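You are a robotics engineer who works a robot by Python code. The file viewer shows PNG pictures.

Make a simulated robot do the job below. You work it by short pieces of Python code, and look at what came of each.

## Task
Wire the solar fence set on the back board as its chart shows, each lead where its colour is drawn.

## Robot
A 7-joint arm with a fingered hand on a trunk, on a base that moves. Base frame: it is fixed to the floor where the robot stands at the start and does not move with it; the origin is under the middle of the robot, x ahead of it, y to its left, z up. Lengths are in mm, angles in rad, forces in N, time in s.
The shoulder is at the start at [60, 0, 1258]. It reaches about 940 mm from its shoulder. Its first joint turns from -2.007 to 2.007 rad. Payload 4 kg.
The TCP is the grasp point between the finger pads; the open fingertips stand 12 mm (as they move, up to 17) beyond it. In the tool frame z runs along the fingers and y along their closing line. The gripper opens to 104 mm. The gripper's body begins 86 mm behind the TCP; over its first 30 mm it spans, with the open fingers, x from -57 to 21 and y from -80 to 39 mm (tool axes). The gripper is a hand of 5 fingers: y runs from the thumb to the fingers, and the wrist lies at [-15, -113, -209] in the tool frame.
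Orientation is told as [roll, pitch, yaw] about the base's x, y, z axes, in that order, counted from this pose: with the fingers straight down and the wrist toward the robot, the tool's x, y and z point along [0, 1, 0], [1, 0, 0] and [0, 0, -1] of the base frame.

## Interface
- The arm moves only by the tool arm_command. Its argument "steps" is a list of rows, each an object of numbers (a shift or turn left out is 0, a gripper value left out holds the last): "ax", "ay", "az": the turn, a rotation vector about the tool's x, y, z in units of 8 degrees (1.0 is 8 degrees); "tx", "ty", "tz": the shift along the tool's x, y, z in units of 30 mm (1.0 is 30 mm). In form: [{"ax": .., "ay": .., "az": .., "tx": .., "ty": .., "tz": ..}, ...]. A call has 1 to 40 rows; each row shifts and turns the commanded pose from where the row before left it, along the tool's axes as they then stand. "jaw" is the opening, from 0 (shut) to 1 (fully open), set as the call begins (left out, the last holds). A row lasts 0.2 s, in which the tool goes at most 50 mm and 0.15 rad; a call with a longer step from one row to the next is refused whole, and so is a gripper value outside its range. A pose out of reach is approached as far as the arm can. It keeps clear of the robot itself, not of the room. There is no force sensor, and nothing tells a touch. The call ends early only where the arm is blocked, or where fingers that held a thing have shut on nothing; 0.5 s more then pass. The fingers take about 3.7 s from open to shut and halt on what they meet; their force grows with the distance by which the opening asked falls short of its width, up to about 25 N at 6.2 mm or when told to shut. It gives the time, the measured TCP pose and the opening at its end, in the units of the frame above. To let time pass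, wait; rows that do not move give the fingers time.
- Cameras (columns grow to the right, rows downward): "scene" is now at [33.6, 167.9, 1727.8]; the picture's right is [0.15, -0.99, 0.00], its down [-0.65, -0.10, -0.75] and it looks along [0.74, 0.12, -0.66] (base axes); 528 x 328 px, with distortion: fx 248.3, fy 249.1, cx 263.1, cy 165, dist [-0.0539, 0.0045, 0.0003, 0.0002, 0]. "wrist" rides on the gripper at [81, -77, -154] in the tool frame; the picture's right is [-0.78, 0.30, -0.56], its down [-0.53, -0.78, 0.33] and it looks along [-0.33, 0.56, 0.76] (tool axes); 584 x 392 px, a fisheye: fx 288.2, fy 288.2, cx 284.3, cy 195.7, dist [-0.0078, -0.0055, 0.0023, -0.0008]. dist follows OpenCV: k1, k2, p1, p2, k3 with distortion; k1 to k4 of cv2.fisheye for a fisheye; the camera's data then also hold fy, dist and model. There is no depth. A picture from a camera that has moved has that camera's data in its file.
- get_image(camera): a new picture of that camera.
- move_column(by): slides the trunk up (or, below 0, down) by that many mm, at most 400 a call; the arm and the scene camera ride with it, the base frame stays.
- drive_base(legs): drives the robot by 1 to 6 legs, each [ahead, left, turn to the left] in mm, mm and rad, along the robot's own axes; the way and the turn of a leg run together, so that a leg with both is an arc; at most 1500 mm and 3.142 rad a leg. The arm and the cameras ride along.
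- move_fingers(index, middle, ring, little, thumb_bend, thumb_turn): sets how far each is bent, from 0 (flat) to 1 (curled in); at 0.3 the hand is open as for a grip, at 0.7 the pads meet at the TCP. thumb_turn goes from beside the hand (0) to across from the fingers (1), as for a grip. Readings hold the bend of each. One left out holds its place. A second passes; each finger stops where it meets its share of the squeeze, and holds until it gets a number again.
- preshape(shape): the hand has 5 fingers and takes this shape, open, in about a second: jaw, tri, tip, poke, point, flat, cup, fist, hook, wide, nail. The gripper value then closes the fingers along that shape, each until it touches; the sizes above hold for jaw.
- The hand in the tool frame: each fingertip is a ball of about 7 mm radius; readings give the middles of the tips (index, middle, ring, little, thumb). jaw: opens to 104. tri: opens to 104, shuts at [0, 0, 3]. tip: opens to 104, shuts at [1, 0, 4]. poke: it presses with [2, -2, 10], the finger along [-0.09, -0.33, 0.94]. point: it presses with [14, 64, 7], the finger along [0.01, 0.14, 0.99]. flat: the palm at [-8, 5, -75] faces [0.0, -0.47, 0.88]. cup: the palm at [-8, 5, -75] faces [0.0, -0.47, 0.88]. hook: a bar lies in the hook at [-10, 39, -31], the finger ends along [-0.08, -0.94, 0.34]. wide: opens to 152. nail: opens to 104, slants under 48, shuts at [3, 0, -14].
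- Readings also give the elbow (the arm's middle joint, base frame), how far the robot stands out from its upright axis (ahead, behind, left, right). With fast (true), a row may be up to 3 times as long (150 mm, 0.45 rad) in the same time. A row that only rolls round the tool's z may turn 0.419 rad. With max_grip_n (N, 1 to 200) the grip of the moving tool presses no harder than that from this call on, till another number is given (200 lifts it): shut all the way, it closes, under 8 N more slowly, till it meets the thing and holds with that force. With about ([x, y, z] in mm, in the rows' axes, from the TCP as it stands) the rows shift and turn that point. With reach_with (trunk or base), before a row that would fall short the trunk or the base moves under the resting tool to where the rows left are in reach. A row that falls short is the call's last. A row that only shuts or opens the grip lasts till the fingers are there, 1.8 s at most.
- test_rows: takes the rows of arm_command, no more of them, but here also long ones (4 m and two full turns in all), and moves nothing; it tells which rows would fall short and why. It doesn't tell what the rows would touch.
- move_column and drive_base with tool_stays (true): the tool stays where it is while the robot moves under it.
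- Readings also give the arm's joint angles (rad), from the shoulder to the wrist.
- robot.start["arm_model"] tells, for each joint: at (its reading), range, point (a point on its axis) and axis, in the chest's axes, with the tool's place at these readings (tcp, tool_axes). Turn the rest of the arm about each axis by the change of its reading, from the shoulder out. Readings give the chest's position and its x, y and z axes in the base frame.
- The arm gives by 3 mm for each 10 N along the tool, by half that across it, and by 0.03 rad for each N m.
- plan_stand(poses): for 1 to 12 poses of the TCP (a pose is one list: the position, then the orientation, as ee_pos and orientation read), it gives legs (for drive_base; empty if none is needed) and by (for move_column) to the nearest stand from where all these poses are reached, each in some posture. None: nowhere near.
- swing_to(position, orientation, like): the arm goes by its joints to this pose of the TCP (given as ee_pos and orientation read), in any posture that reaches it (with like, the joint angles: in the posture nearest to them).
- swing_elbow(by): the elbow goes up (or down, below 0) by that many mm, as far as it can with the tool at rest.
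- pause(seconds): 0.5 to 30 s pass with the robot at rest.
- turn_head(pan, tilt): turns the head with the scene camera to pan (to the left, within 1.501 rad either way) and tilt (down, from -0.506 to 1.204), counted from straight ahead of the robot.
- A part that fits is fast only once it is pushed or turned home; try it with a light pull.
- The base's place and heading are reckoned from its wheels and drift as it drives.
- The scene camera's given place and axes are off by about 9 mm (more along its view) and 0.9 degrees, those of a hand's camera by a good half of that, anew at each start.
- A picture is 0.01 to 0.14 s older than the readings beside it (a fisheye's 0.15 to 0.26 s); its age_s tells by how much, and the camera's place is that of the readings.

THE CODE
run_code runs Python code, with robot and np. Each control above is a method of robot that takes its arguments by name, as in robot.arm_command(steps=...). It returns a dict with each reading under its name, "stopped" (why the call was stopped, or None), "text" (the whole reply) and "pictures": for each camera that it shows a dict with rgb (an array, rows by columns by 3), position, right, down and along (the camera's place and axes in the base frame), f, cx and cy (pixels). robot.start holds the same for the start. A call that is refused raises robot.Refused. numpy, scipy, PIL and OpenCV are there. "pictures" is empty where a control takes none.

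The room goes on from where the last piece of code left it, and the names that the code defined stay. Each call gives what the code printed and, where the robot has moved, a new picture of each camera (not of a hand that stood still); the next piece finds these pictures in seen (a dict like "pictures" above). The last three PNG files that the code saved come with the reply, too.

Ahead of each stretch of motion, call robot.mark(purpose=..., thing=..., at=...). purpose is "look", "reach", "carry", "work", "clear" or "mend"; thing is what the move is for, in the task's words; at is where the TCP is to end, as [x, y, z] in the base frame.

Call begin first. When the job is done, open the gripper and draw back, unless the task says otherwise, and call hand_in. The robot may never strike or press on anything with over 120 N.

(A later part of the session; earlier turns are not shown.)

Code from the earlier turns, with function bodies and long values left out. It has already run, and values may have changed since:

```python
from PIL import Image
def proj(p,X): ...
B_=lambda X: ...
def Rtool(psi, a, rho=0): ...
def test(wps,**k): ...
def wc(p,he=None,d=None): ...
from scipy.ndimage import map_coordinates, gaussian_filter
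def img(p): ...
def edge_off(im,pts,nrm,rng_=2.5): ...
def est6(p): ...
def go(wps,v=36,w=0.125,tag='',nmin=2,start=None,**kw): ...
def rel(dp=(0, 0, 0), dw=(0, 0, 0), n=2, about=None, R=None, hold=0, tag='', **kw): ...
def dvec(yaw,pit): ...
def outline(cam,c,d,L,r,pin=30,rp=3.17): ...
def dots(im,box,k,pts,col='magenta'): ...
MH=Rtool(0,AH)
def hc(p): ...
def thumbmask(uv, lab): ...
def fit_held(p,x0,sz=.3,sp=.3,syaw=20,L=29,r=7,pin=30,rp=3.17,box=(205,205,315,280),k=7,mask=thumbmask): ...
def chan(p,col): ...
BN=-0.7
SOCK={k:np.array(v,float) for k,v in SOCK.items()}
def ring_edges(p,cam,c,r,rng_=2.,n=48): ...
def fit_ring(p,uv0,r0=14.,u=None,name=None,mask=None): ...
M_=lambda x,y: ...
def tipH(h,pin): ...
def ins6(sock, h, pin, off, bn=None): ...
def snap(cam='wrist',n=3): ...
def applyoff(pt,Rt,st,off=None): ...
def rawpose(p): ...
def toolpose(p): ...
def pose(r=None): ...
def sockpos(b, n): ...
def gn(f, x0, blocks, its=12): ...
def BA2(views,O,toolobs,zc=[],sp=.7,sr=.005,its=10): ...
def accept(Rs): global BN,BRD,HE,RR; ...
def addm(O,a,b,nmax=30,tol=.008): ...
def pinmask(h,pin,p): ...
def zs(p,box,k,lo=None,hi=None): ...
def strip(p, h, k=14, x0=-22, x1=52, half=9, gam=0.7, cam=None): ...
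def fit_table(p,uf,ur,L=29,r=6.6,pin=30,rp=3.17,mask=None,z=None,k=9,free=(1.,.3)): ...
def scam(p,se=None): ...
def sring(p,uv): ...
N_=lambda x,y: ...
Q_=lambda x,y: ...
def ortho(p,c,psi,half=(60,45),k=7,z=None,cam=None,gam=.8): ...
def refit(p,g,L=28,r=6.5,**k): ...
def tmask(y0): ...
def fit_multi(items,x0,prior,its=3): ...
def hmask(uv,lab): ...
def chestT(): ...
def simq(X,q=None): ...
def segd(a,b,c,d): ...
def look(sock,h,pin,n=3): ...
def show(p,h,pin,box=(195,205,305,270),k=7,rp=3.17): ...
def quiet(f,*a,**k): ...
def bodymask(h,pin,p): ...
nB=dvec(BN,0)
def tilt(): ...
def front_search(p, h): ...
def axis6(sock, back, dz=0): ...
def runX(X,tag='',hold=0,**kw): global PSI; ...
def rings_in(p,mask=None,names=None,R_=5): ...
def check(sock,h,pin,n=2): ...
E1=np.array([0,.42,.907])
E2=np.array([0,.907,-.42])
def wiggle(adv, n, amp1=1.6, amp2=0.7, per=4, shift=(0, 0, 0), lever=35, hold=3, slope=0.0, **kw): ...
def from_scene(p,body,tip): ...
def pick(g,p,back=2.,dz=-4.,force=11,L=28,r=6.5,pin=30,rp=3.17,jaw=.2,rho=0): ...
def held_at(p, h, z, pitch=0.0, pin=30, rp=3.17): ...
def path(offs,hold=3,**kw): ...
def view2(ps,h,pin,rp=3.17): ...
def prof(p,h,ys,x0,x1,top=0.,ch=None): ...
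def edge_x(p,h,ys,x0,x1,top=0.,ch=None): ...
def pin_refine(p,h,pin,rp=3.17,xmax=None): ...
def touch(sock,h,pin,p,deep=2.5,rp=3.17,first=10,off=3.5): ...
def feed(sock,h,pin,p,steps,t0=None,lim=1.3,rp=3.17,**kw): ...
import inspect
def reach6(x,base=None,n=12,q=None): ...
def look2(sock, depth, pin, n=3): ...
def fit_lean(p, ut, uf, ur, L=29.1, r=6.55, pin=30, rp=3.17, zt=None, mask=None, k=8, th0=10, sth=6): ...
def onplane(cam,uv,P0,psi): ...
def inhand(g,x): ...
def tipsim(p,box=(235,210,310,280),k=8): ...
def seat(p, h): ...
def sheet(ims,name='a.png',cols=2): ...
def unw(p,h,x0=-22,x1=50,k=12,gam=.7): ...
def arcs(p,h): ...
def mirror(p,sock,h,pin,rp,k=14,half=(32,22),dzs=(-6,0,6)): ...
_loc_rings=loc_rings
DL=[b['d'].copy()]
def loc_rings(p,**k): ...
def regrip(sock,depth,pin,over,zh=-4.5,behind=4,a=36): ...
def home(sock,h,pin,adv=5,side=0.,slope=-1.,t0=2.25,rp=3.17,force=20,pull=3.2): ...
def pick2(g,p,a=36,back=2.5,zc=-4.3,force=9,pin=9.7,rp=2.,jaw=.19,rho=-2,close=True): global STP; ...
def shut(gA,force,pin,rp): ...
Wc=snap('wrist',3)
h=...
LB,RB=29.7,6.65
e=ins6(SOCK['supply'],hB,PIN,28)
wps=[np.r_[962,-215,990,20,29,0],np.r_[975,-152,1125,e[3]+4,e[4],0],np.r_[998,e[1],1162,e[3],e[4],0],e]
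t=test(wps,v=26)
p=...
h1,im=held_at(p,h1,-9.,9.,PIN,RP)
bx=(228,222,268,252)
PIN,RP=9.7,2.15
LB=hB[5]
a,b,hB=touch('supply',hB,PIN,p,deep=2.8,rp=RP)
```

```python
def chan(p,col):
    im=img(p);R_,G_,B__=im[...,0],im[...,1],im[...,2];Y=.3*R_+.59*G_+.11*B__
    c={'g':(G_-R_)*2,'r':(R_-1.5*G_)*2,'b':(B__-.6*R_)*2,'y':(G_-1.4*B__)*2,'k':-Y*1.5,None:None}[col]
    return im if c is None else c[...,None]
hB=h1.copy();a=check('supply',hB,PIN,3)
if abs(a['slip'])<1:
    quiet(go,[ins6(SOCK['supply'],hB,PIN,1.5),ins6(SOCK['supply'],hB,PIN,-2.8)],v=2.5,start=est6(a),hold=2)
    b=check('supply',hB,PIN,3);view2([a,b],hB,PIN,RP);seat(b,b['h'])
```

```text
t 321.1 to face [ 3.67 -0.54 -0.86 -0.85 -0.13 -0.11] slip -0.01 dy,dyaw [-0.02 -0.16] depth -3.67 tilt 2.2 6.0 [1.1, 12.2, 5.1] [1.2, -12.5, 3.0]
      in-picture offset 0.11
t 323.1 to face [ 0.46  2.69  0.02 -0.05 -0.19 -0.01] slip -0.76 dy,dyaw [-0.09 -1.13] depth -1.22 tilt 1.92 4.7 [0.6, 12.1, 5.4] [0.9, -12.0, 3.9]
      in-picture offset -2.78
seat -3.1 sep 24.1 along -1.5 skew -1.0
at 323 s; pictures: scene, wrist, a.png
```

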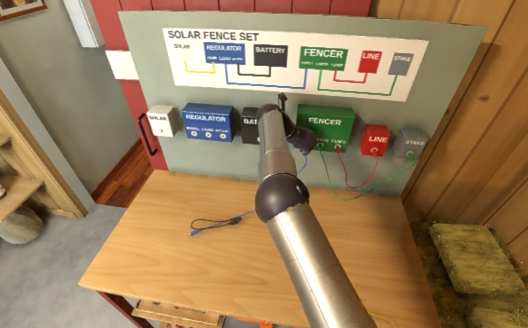

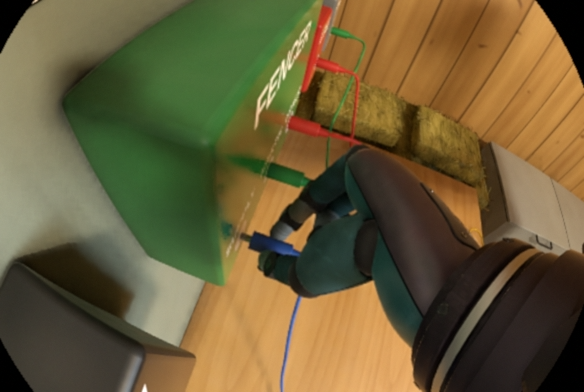

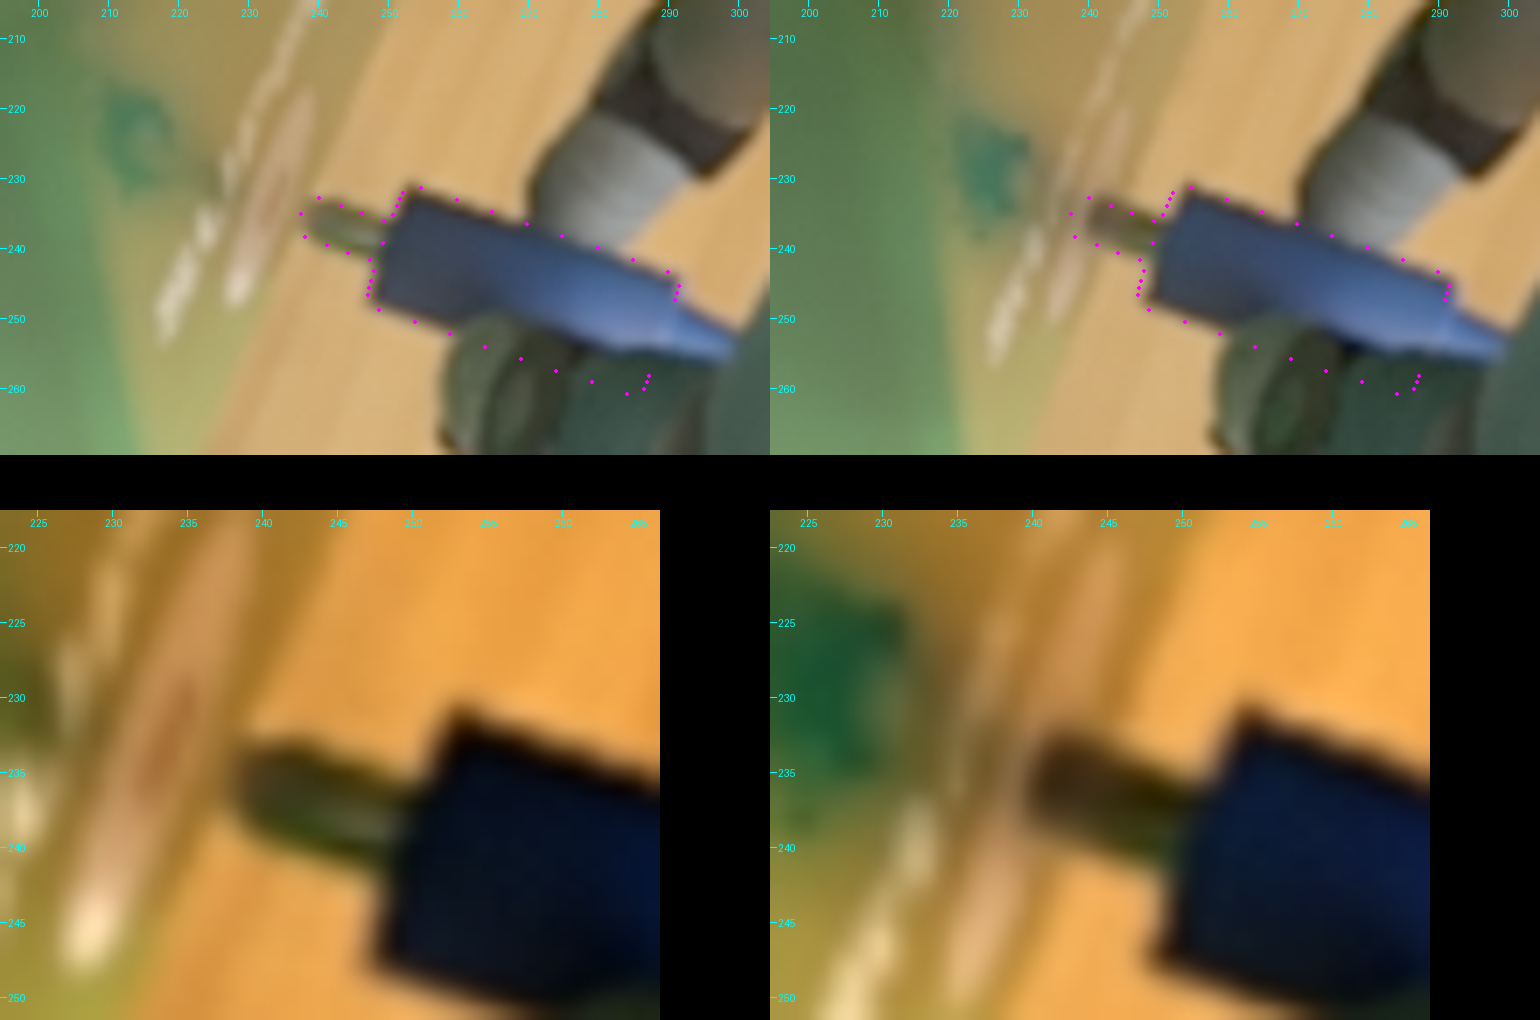

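```python
def ins6a(sock,h,pin,off,a):
    x=ins6(SOCK[sock],h,pin,off);T=x[:3]+Rtool(*x[3:])@MH.T@tipH(h,pin);x[4]=a;x[:3]=T-Rtool(*x[3:])@MH.T@tipH(h,pin);return x
bS=snap('wrist',6);aS=a;pS=p
st=ins6(SOCK['supply'],hB,PIN,-2.8)
robot.mark(purpose='mend',thing='blue lead, first plug, into SUPPLY',at=B_(st[:3]).round().tolist())
quiet(go,[ins6(SOCK['supply'],hB,PIN,3),ins6a('supply',hB,PIN,16,36)],v=7,w=.06,start=st,hold=3)
p=look('supply',hB,PIN,n=8);h1,im=fit_held(p,hB,L=LB,r=RB,pin=PIN,rp=RP,mask=hmask,sz=.05,sp=.05);seat(p,h1)
sheet([im,mirror(p,'supply',h1,PIN,RP,k=20,half=(22,15),dzs=(-4,0,4))])
```

```text
supply uv [215.64 228.61] v,z,r [-148.64 1156.23   12.27] rms 0.16 48
d [ 0.1   1.97  0.36  0.09 -0.86  1.91]
to face [19.04 -0.77  3.94  0.23 -8.96 -0.  ] [0.5, 11.3, 3.3] [0.6, -12.5, 1.9]
held [ 6.28 -1.14 -9.    1.28  9.   29.58  6.65] rms 0.16 38 tip [30.35 -0.61 -5.19]
seat -3.8 sep 23.8 along -3.1 skew -0.1
-4 [197.6 223.8]
0 [193.9 222.7]
4 [190.2 221.6]
at 325 s; pictures: scene, wrist, a.png
```

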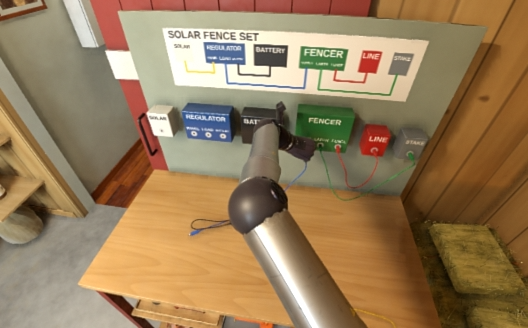

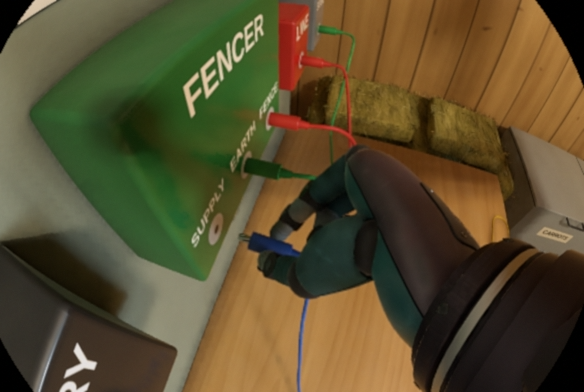

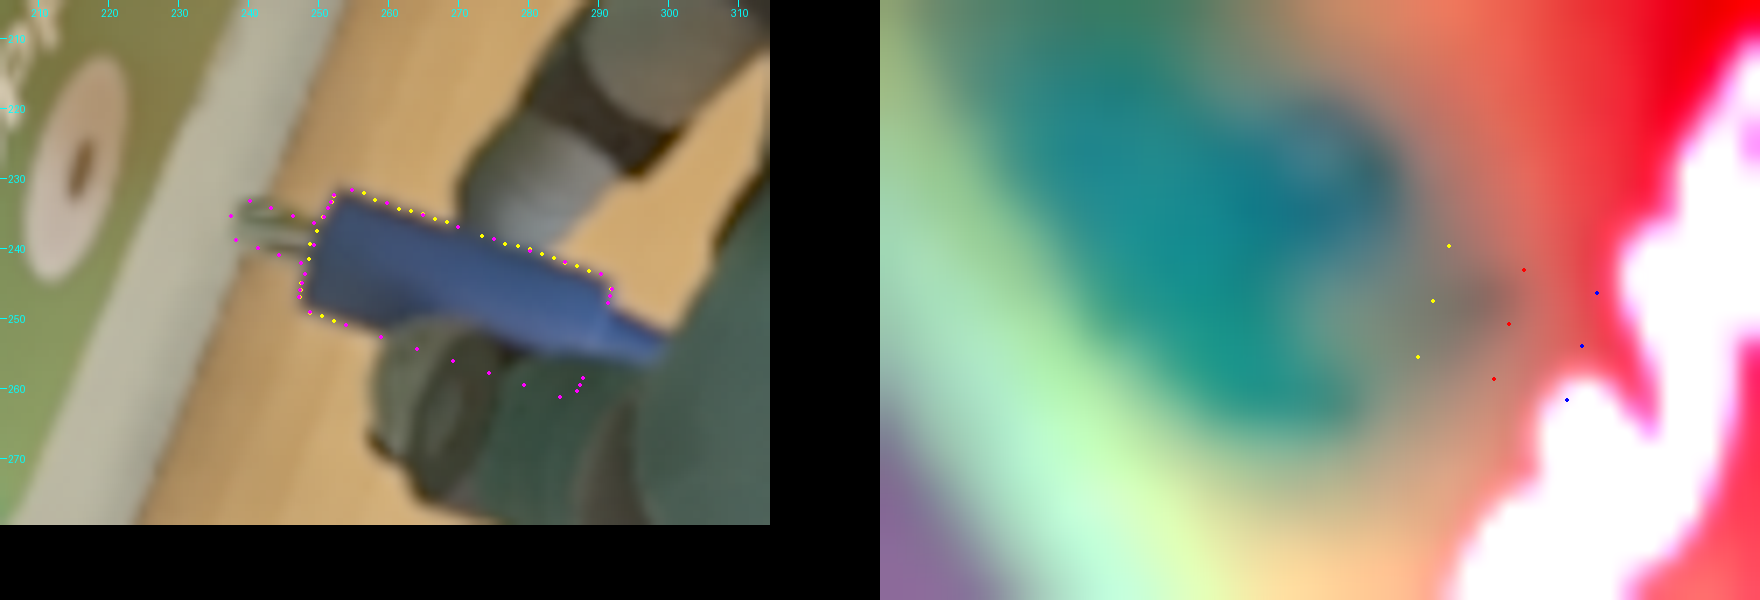

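```python
def mirror2(p,sock,h,pin,rp,dz,k=16,half=(19,15),proud=0.,gain=6,shift=1.0):
    x=est6(p);R=Rtool(*x[3:]);c=wc(p);T=x[:3]+R@MH.T@tipH(h,pin);w=c['position']-T;w/=w[2];d=R@MH.T@dvec(h[3],h[4])
    n=dvec(BN-1.2*shift,0);M=lambda P:P-2*np.outer((P-SOCK[sock]-proud*n)@n,n)
    uv0=proj(c,M(T[None]))[0];bx=(int(uv0[0]-half[0]-8),int(uv0[1]-half[1]-2),int(uv0[0]+half[0]-8),int(uv0[1]+half[1]-2))
    a=img(p)[bx[1]:bx[3],bx[0]:bx[2]];a=np.stack([gaussian_filter(a[...,i],.5) for i in range(3)],2)
    m=np.median(a[half[1]-8:half[1]+8,half[0]-6:half[0]+12].reshape(-1,3),0);b=(128+(a-m)*gain).clip(0,255).astype(np.uint8)
    im=Image.fromarray(b).resize((b.shape[1]*k,b.shape[0]*k),Image.BICUBIC)
    e1=np.cross(d,[0,0,1]);e1/=np.linalg.norm(e1);e2=np.cross(d,e1);th=np.linspace(0,6.28,28)[:,None];C=np.cos(th)*e1+np.sin(th)*e2
    im=dots(im,bx,k,proj(c,M(T+w*dz-pin*d+h[6]*C)),'yellow')
    Q=M((T+w*dz-rp*d)[None])[0];v=Q-c['position'];f1=np.cross(v,[0,1,0]);f1/=np.linalg.norm(f1);f2=np.cross(v,f1);f2/=np.linalg.norm(f2)
    return dots(im,bx,k,proj(c,Q+rp*(np.cos(th)*f1+np.sin(th)*f2)[::2]),'blue')
sheet([mirror2(p,'supply',h1,9.4,RP,dz) for dz in(-3,0,3)],cols=3)
```

```text
at 325 s; pictures: a.png
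```

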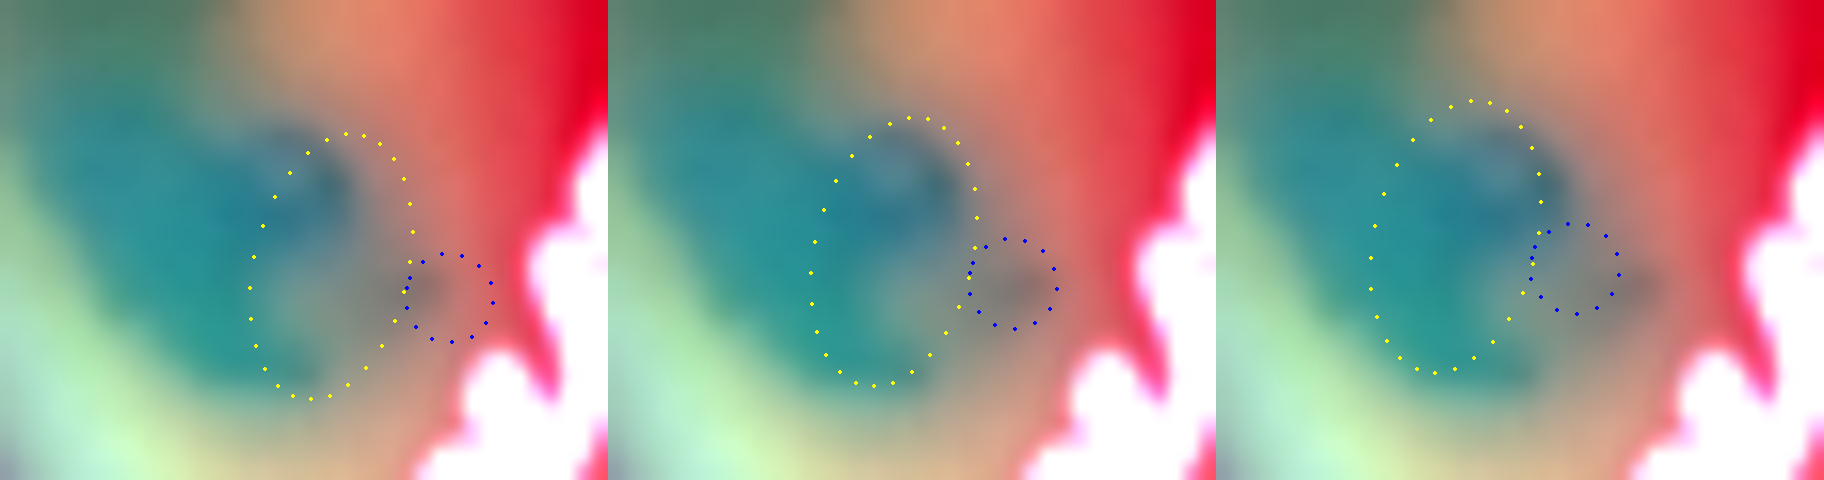

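```python
PIN=9.5;hB,_=held_at(p,h1,-9.8,8.5,PIN,RP);hB[5]=LB
def tipoff(q,sock,h,pin):
    x=est6(q);T=x[:3]+Rtool(*x[3:])@MH.T@tipH(h,pin)-SOCK[sock];print('   tip vs socket',T.round(2),'across',round(T@E2,2),'along ray',round(T@E1,2));return T
quiet(go,[ins6a('supply',hB,PIN,8,35),ins6a('supply',hB,PIN,3.5,35)],v=6,start=est6(p),hold=3)
a=check('supply',hB,PIN,3);tipoff(a,'supply',hB,PIN)
quiet(go,[ins6a('supply',hB,PIN,2,35),ins6a('supply',hB,PIN,-2.2,35)],v=2,start=est6(a),hold=3)
b=check('supply',hB,PIN,5);tipoff(b,'supply',np.r_[b['h'][:5],LB],PIN);view2([a,b],hB,PIN,RP);seat(b,b['h'])
```

```text
held [ 6.38 -1.49 -9.8   1.08  8.5  29.69  6.68] rms 0.14 38 tip [30.3  -1.04 -6.22]
t 326.7 to face [ 3.92 -0.25  4.07 -0.07 -7.57 -0.04] slip 0.16 dy,dyaw [ 0.05 -0.3 ] depth -3.76 tilt 2.12 7.3 [0.5, 11.3, 3.3] [0.6, -12.5, 1.9]
      in-picture offset 2.17
   tip vs socket [-2.77  0.26 -0.16] across 0.3 along ray -0.03
t 328.9 to face [-0.89  0.26  3.5  -0.07 -7.59 -0.1 ] slip -0.79 dy,dyaw [-0.4   1.39] depth 0.1 tilt 1.76 7.0 [0.7, 12.2, 3.9] [1.0, -12.2, 2.9]
      in-picture offset 0.95
   tip vs socket [ 1.25 -0.04  0.3 ] across -0.16 along ray 0.26
seat -3.8 sep 24.4 along -1.7 skew 2.0
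at 329 s; pictures: scene, wrist, a.png
```

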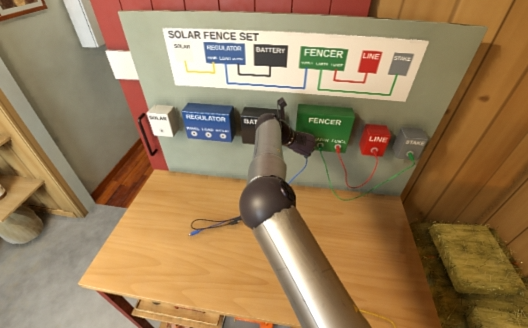

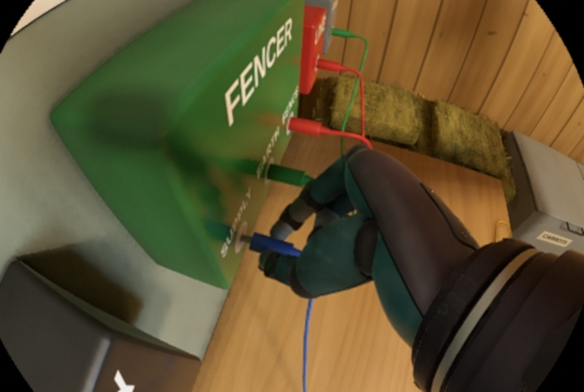

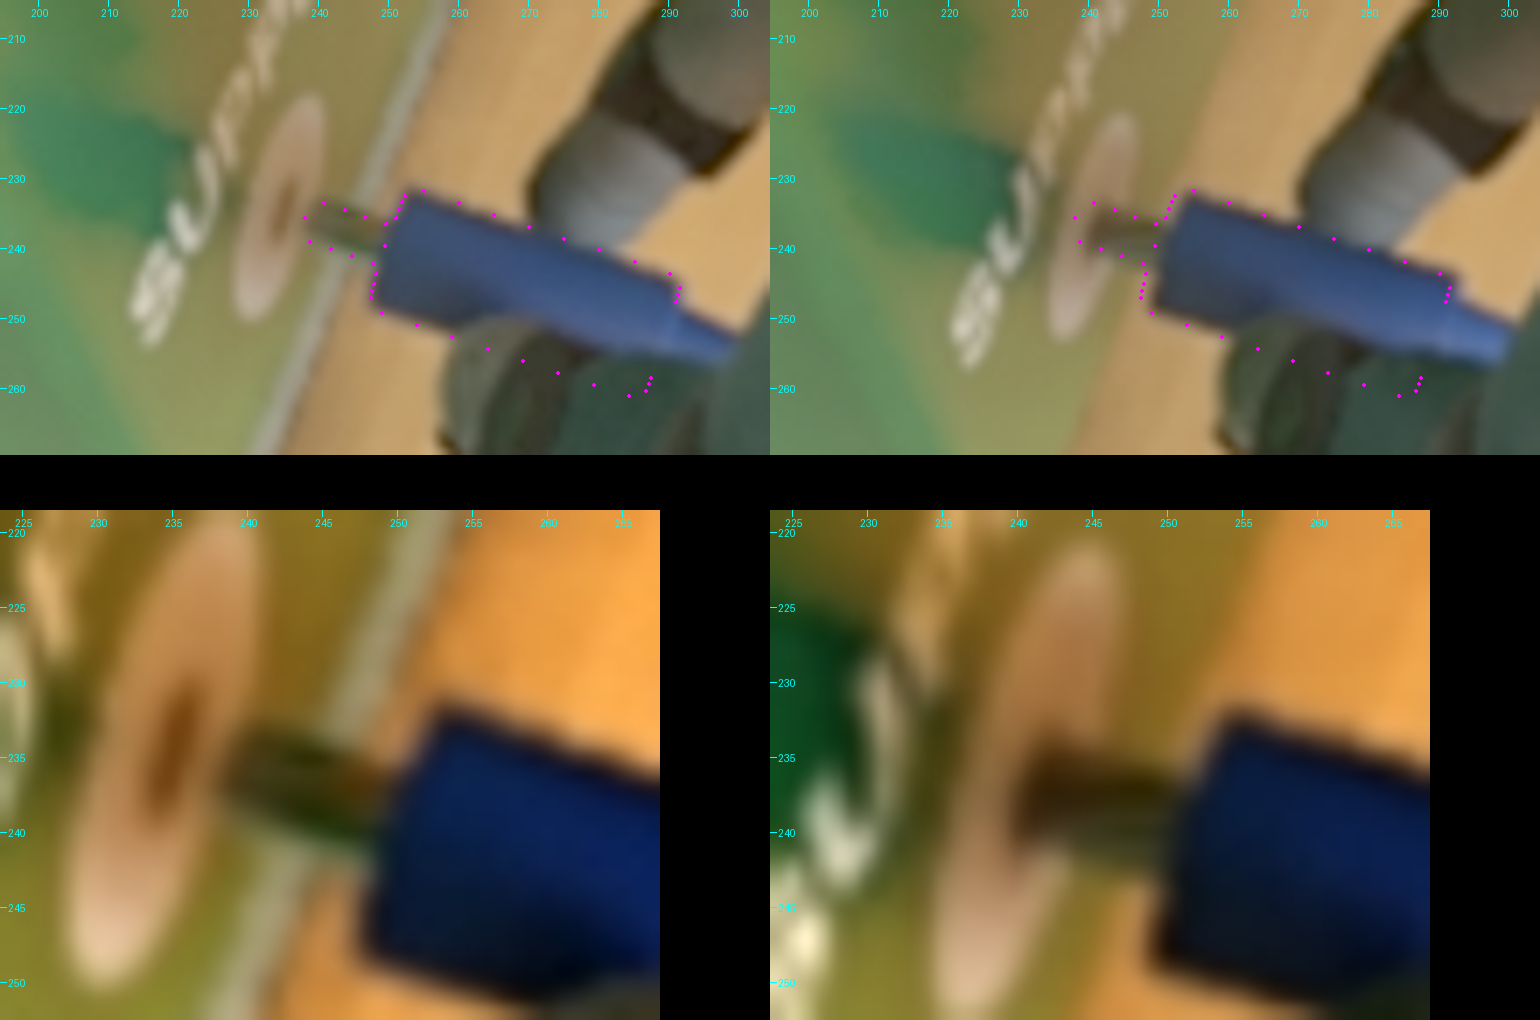

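```python
st=ins6a('supply',hB,PIN,-2.2,35)
robot.mark(purpose='work',thing='blue lead, first plug, into SUPPLY',at=B_(ins6(SOCK['supply'],hB,PIN,-PIN)[:3]).round().tolist())
quiet(go,[ins6a('supply',hB,PIN,-2.8,28)],v=2,w=.035,start=st,hold=2,max_grip_n=7)
def loc_rings(p,**k):
    c=wc(p)
    p['rings']={n:g for n,g in p.get('rings',{}).items() if (SOCK[n]-c['position'])@nB/np.linalg.norm(SOCK[n]-c['position'])>.17}
    if p['rings']: _loc_rings(p,**k);DL[0]=p['d'].copy()
    else: p['d']=DL[0].copy();print('no ring')
c_=check('supply',hB,PIN,4);tipoff(c_,'supply',np.r_[c_['h'][:5],LB],PIN);view2([b,c_],hB,PIN,RP);seat(c_,c_['h'])
```

```text
t 330.6 to face [-2.2  -0.41 -0.28 -0.08 -0.68 -0.11] slip -0.74 dy,dyaw [-0.08  2.05] depth 1.47 tilt 1.62 6.9 [1.6, 10.4, 3.4] [1.0, -12.2, 2.9]
      in-picture offset 0.2
   tip vs socket [1.56 1.26 0.59] across 0.9 along ray 1.06
seat -3.2 sep 22.6 along -1.4 skew 1.2
at 331 s; pictures: scene, wrist, a.png
```

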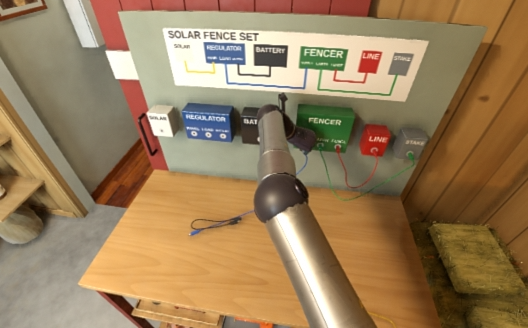

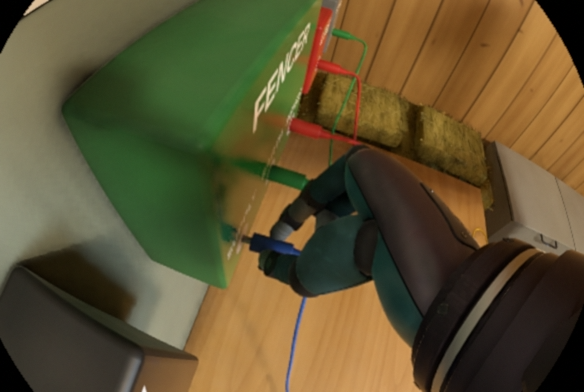

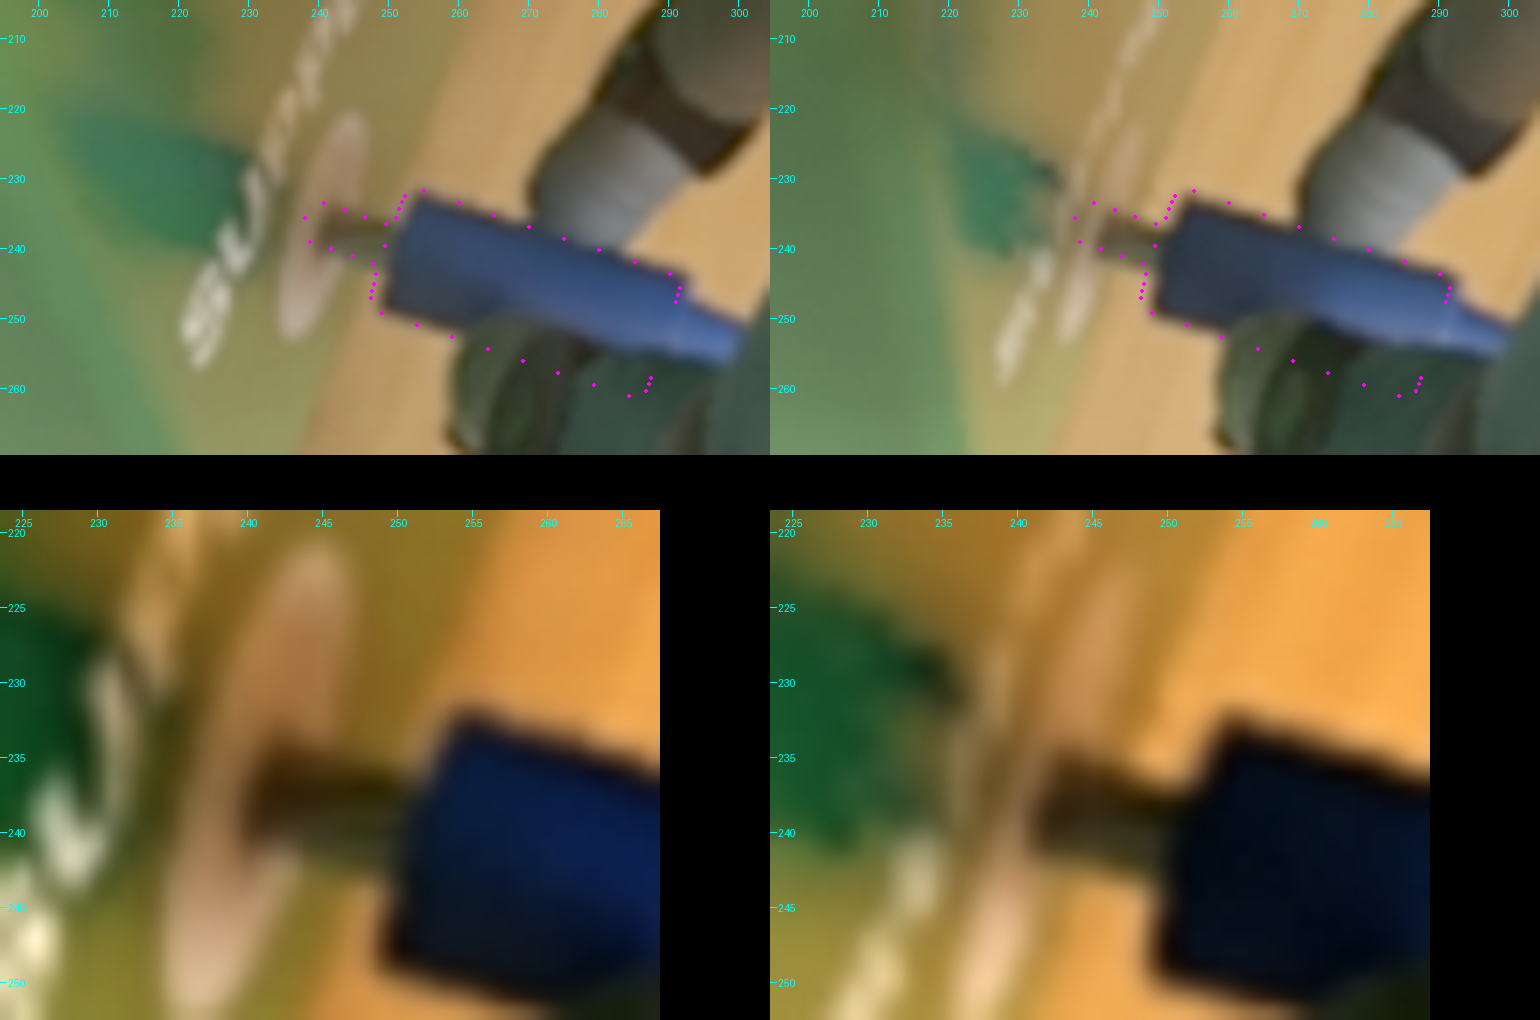

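```python
T0=2.12
def nudge(sock,h,pin,adv,force,slope=0.,side=0.,amp=.8,rp=2.15):
    wiggle(adv,4,amp1=amp,amp2=amp/2,shift=E2*side,slope=slope,hold=2,lever=25,max_grip_n=force);q=check(sock,h,pin,3);seat(q,q['h']);return q
d_=nudge('supply',hB,PIN,2.5,10,slope=-.4);view2([c_,d_],hB,PIN,RP)
```

```text
t 331.9 to face [-3.44  1.12 -0.4  -0.07 -0.56 -0.  ] slip -1.43 dy,dyaw [-0.43  3.63] depth 2.0 tilt 1.48 5.8 [1.6, 10.4, 3.4] [0.5, -10.7, 2.8]
      in-picture offset -1.74
seat -4.1 sep 21.1 along -0.8 skew 1.3
at 332 s; pictures: scene, wrist, a.png
```

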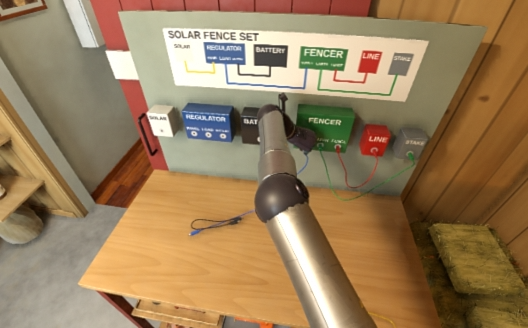

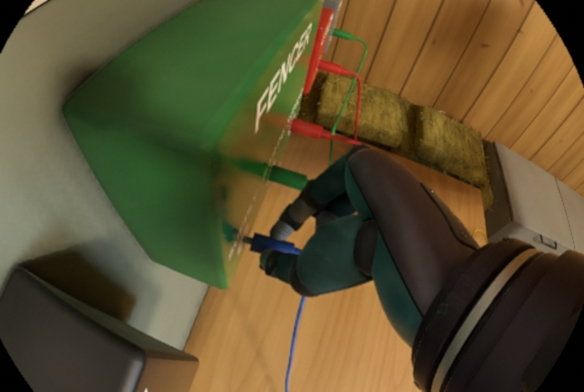

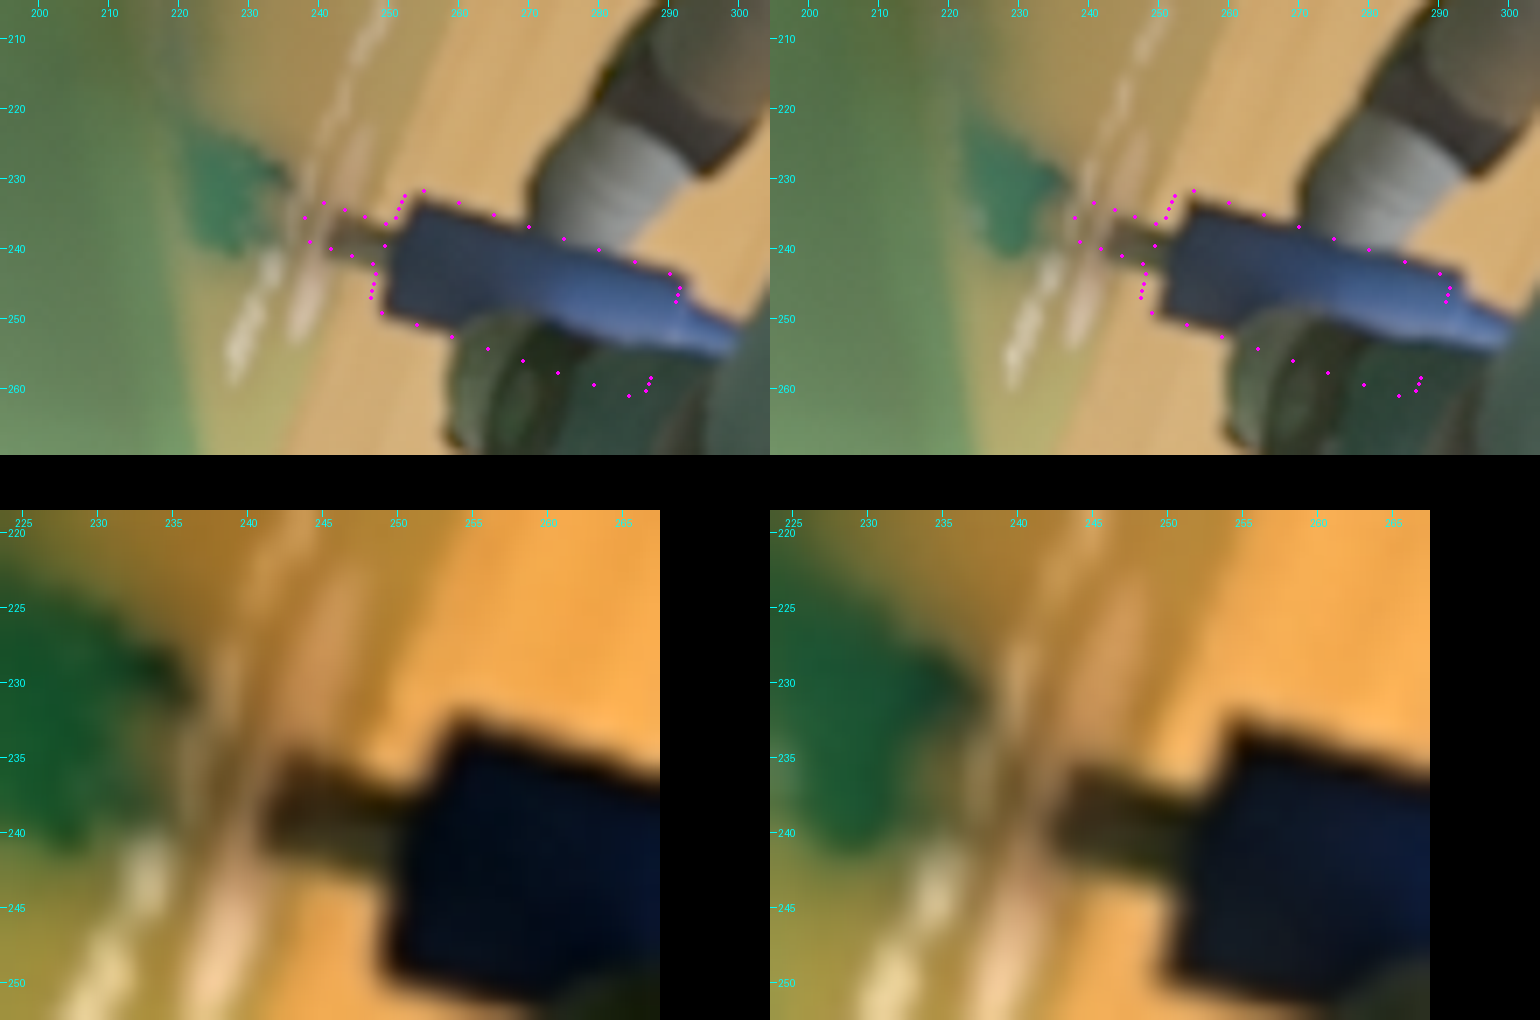

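```python
e_=nudge('supply',hB,PIN,3.,13,slope=0,side=2.0);view2([d_,e_],hB,PIN,RP)
```

```text
t 333.2 to face [-6.05 -1.27  0.06  0.09 -0.59  0.06] slip -1.52 dy,dyaw [-0.49 -1.31] depth 4.53 tilt 0.78 5.7 [1.6, 10.4, 3.4] [1.4, -11.1, 2.9]
      in-picture offset 0.8
seat -3.7 sep 21.5 along -0.5 skew -1.3
at 333 s; pictures: scene, wrist, a.png
```

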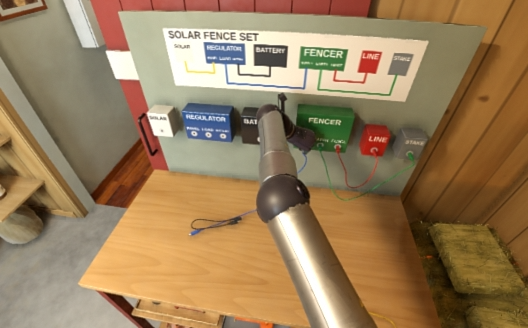

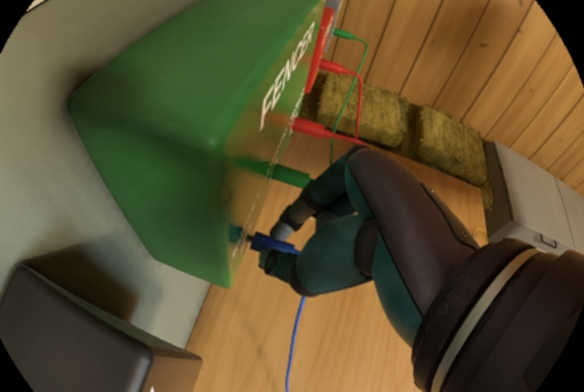

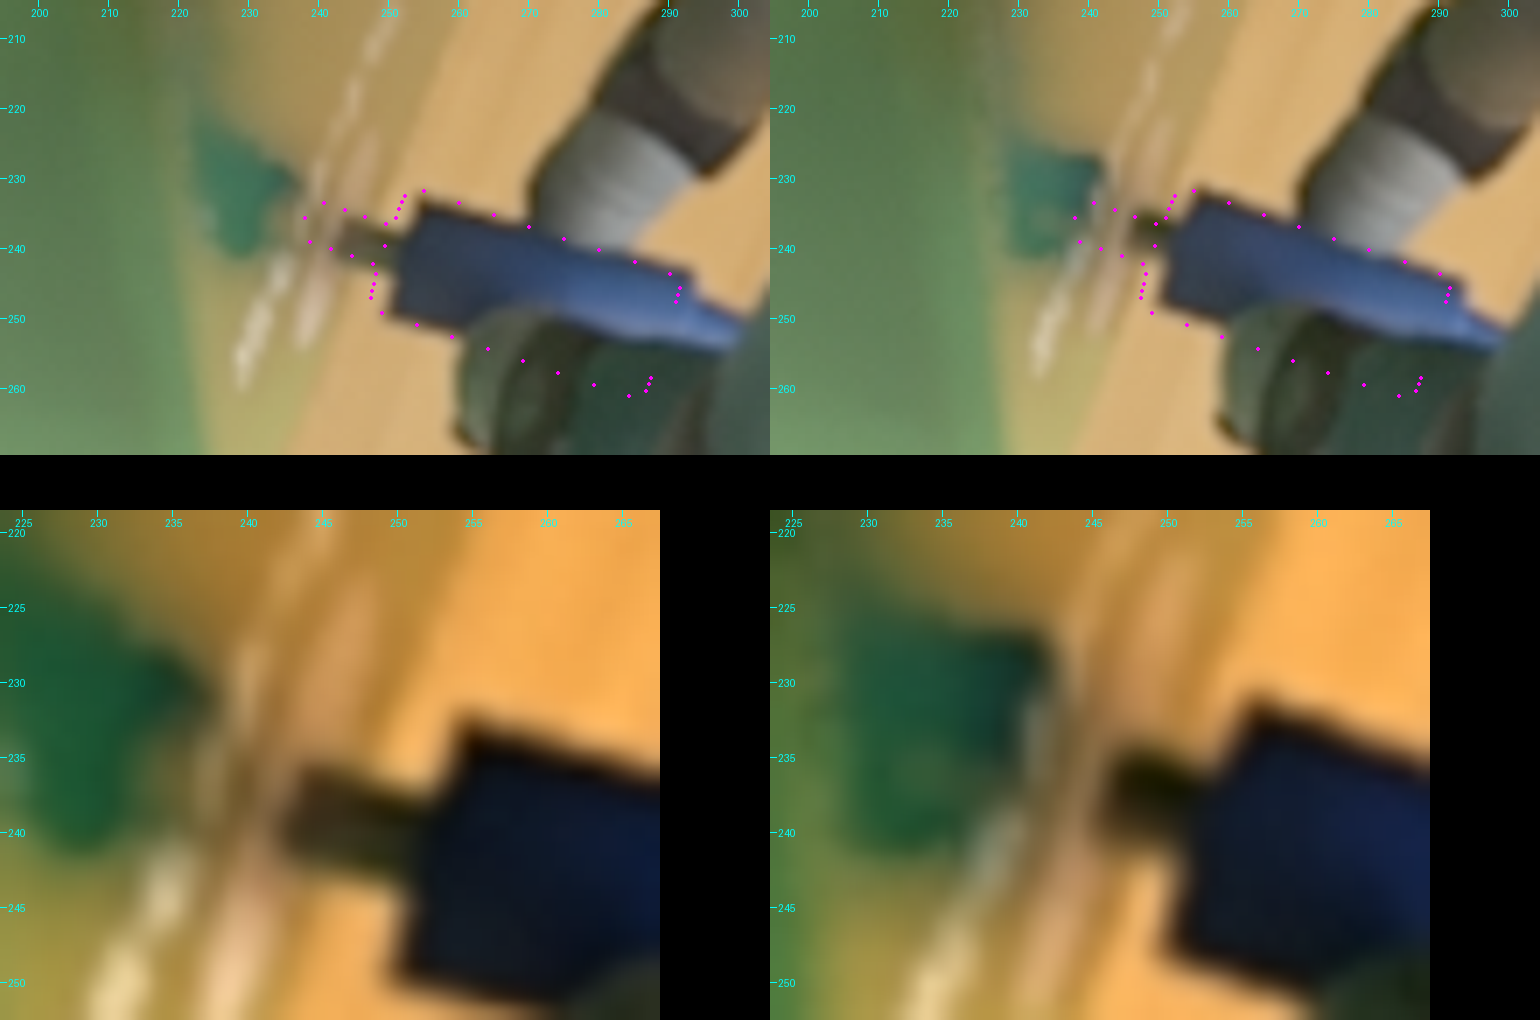

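```python
f_=nudge('supply',hB,PIN,5.5,14,slope=-.3,side=-.5);view2([e_,f_],hB,PIN,RP)
```

```text
t 335.0 to face [-10.81  -0.46  -0.79   0.34  -0.34  -0.1 ] slip -1.81 dy,dyaw [-0.69  1.11] depth 9.0 tilt 0.26 5.1 [7.9, 9.1, 3.9] [1.4, -11.1, 2.9]
      in-picture offset -0.59
seat -4.6 sep 21.2 along 2.7 skew -14.9
at 335 s; pictures: scene, wrist, a.png
```

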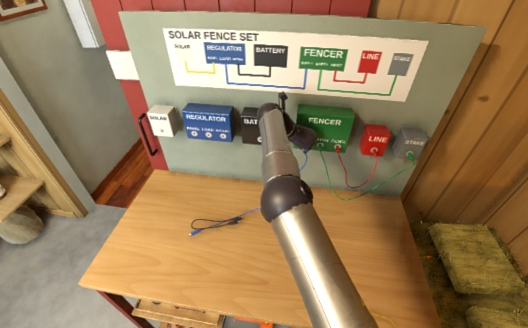

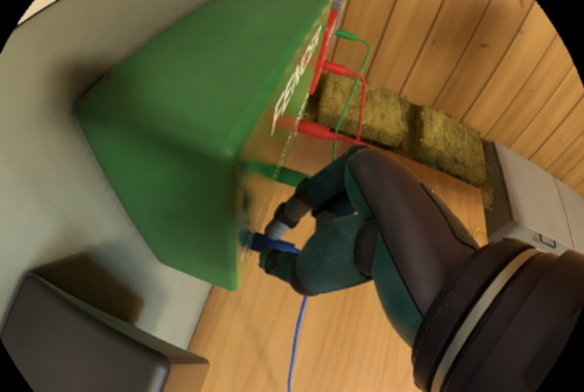

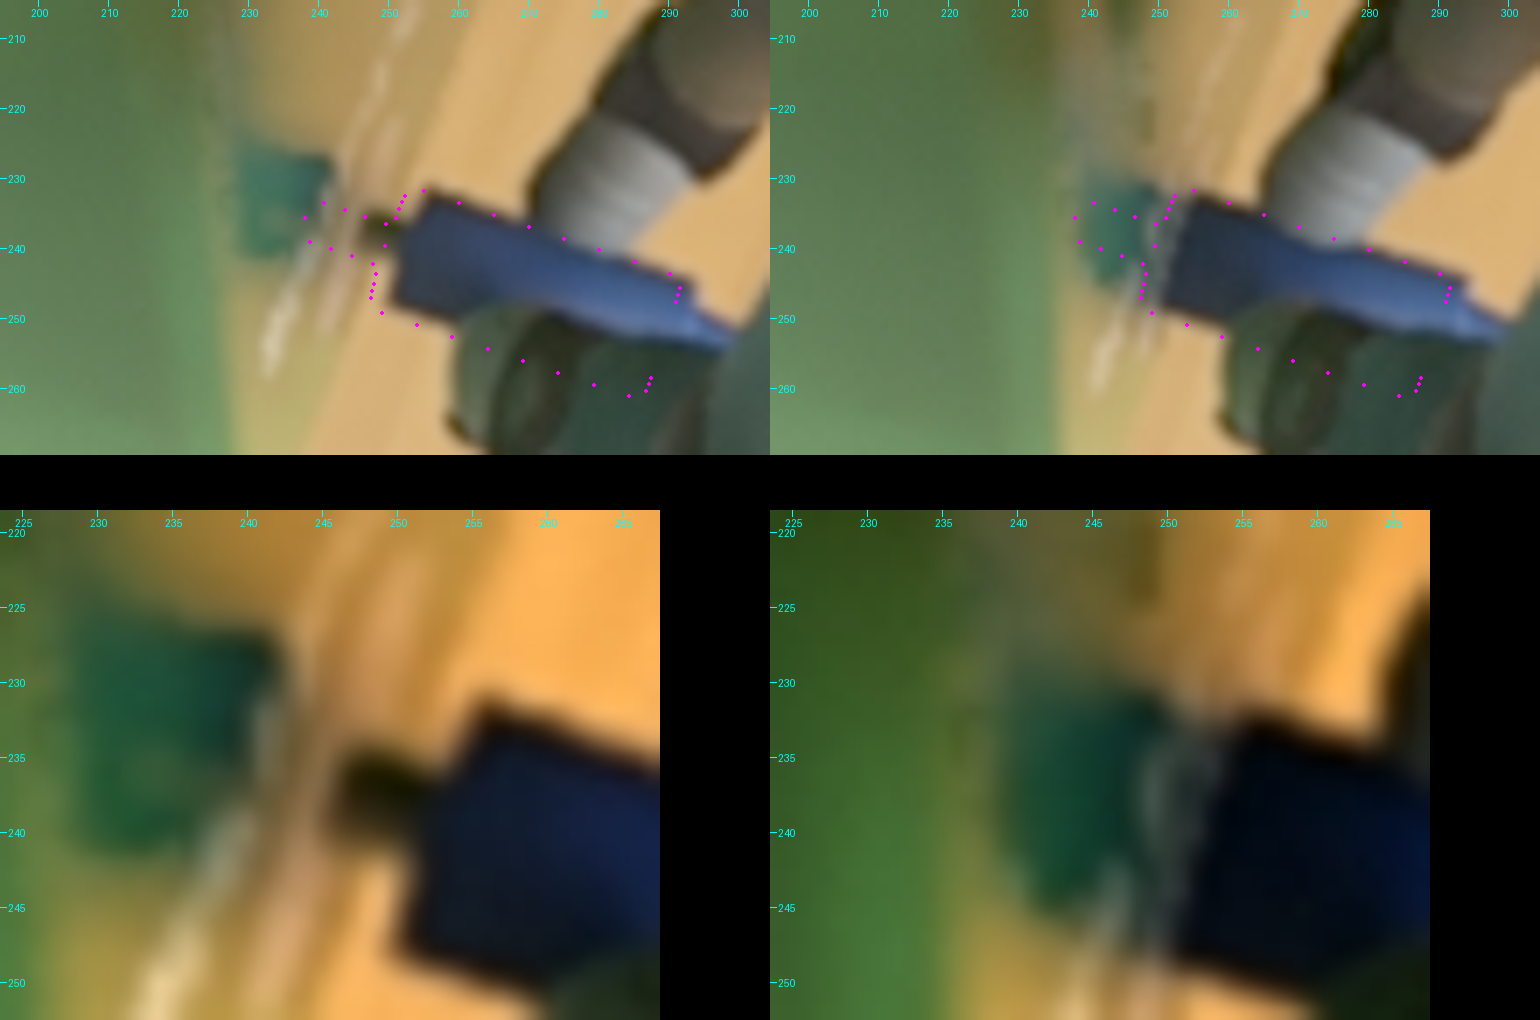

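```python
a,b=home('supply',hB,PIN,adv=2.5,side=.3,slope=-1.,t0=2.12,rp=RP,force=15);print(b and seat(b,b['h']))
```

```text
t 336.5 to face [-14.64  -0.41  -2.08  -0.08  -0.65   0.12] slip -6.52 dy,dyaw [ 0.53 -0.88] depth 8.12 tilt 0.56 7.1 [0.8, 10.2, 4.2] [0.6, -9.8, 3.7]
      in-picture offset -0.03
not yet home
None
at 337 s; pictures: scene, wrist, a.png
```

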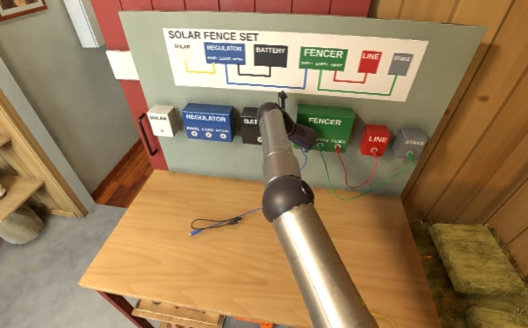

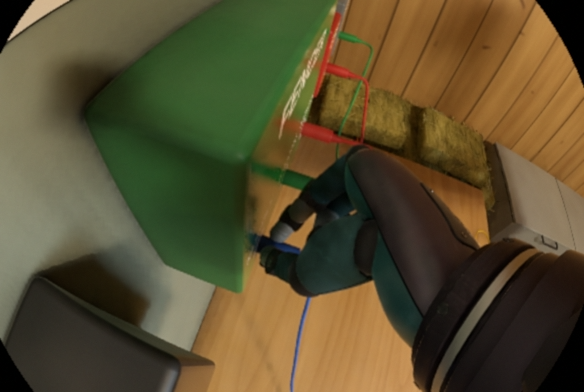

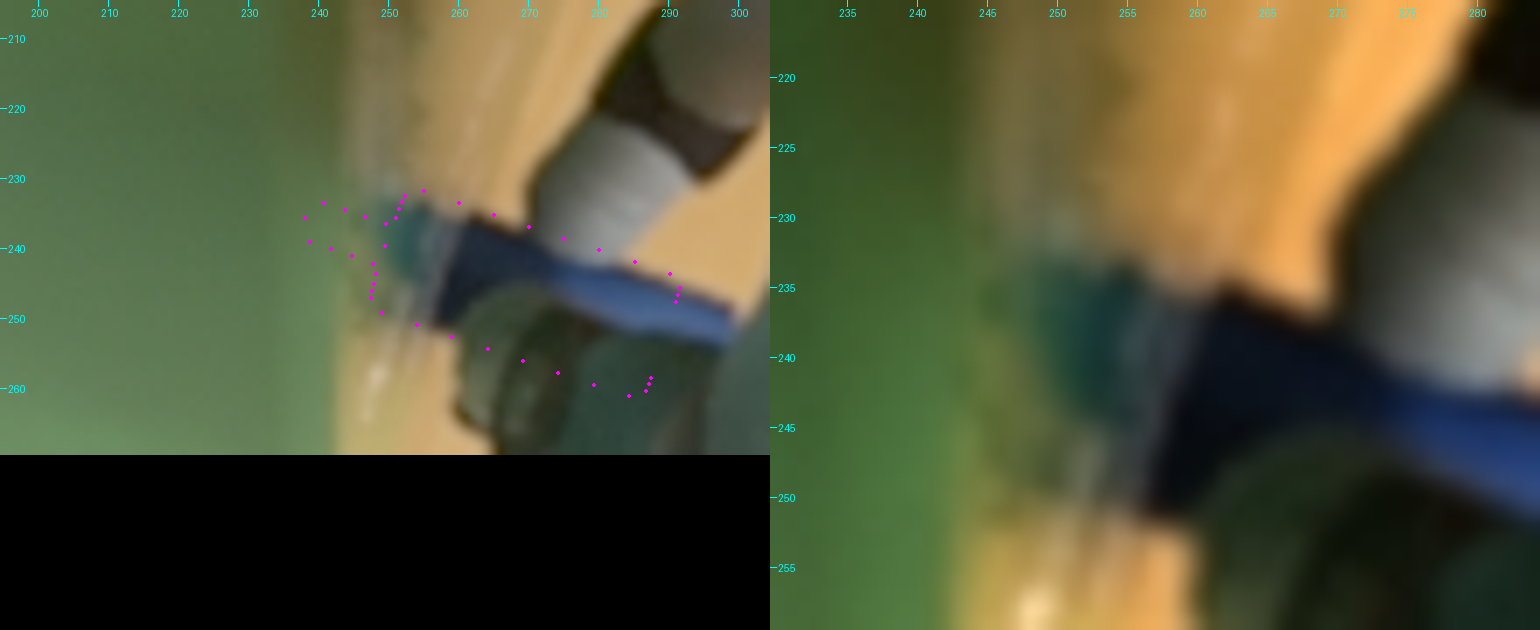

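```python
quiet(rel,-nB*8+[0,-1.5,-1.],n=3,hold=3,max_grip_n=12);b=check('supply',hB,PIN,4)
bx=(230,215,285,260);sheet([zs(x,bx,11) for x in(f_,a,b)],cols=3)
```

```text
t 337.9 to face [-10.21  -0.08  -1.35  -0.18  -0.98   0.14] slip -2.53 dy,dyaw [ 1.52 -2.68] depth 7.68 tilt 2.2 7.0 [1.5, 9.2, 3.6] [4.3, -10.7, 3.5]
      in-picture offset 0.97
at 338 s; pictures: scene, wrist, a.png
```

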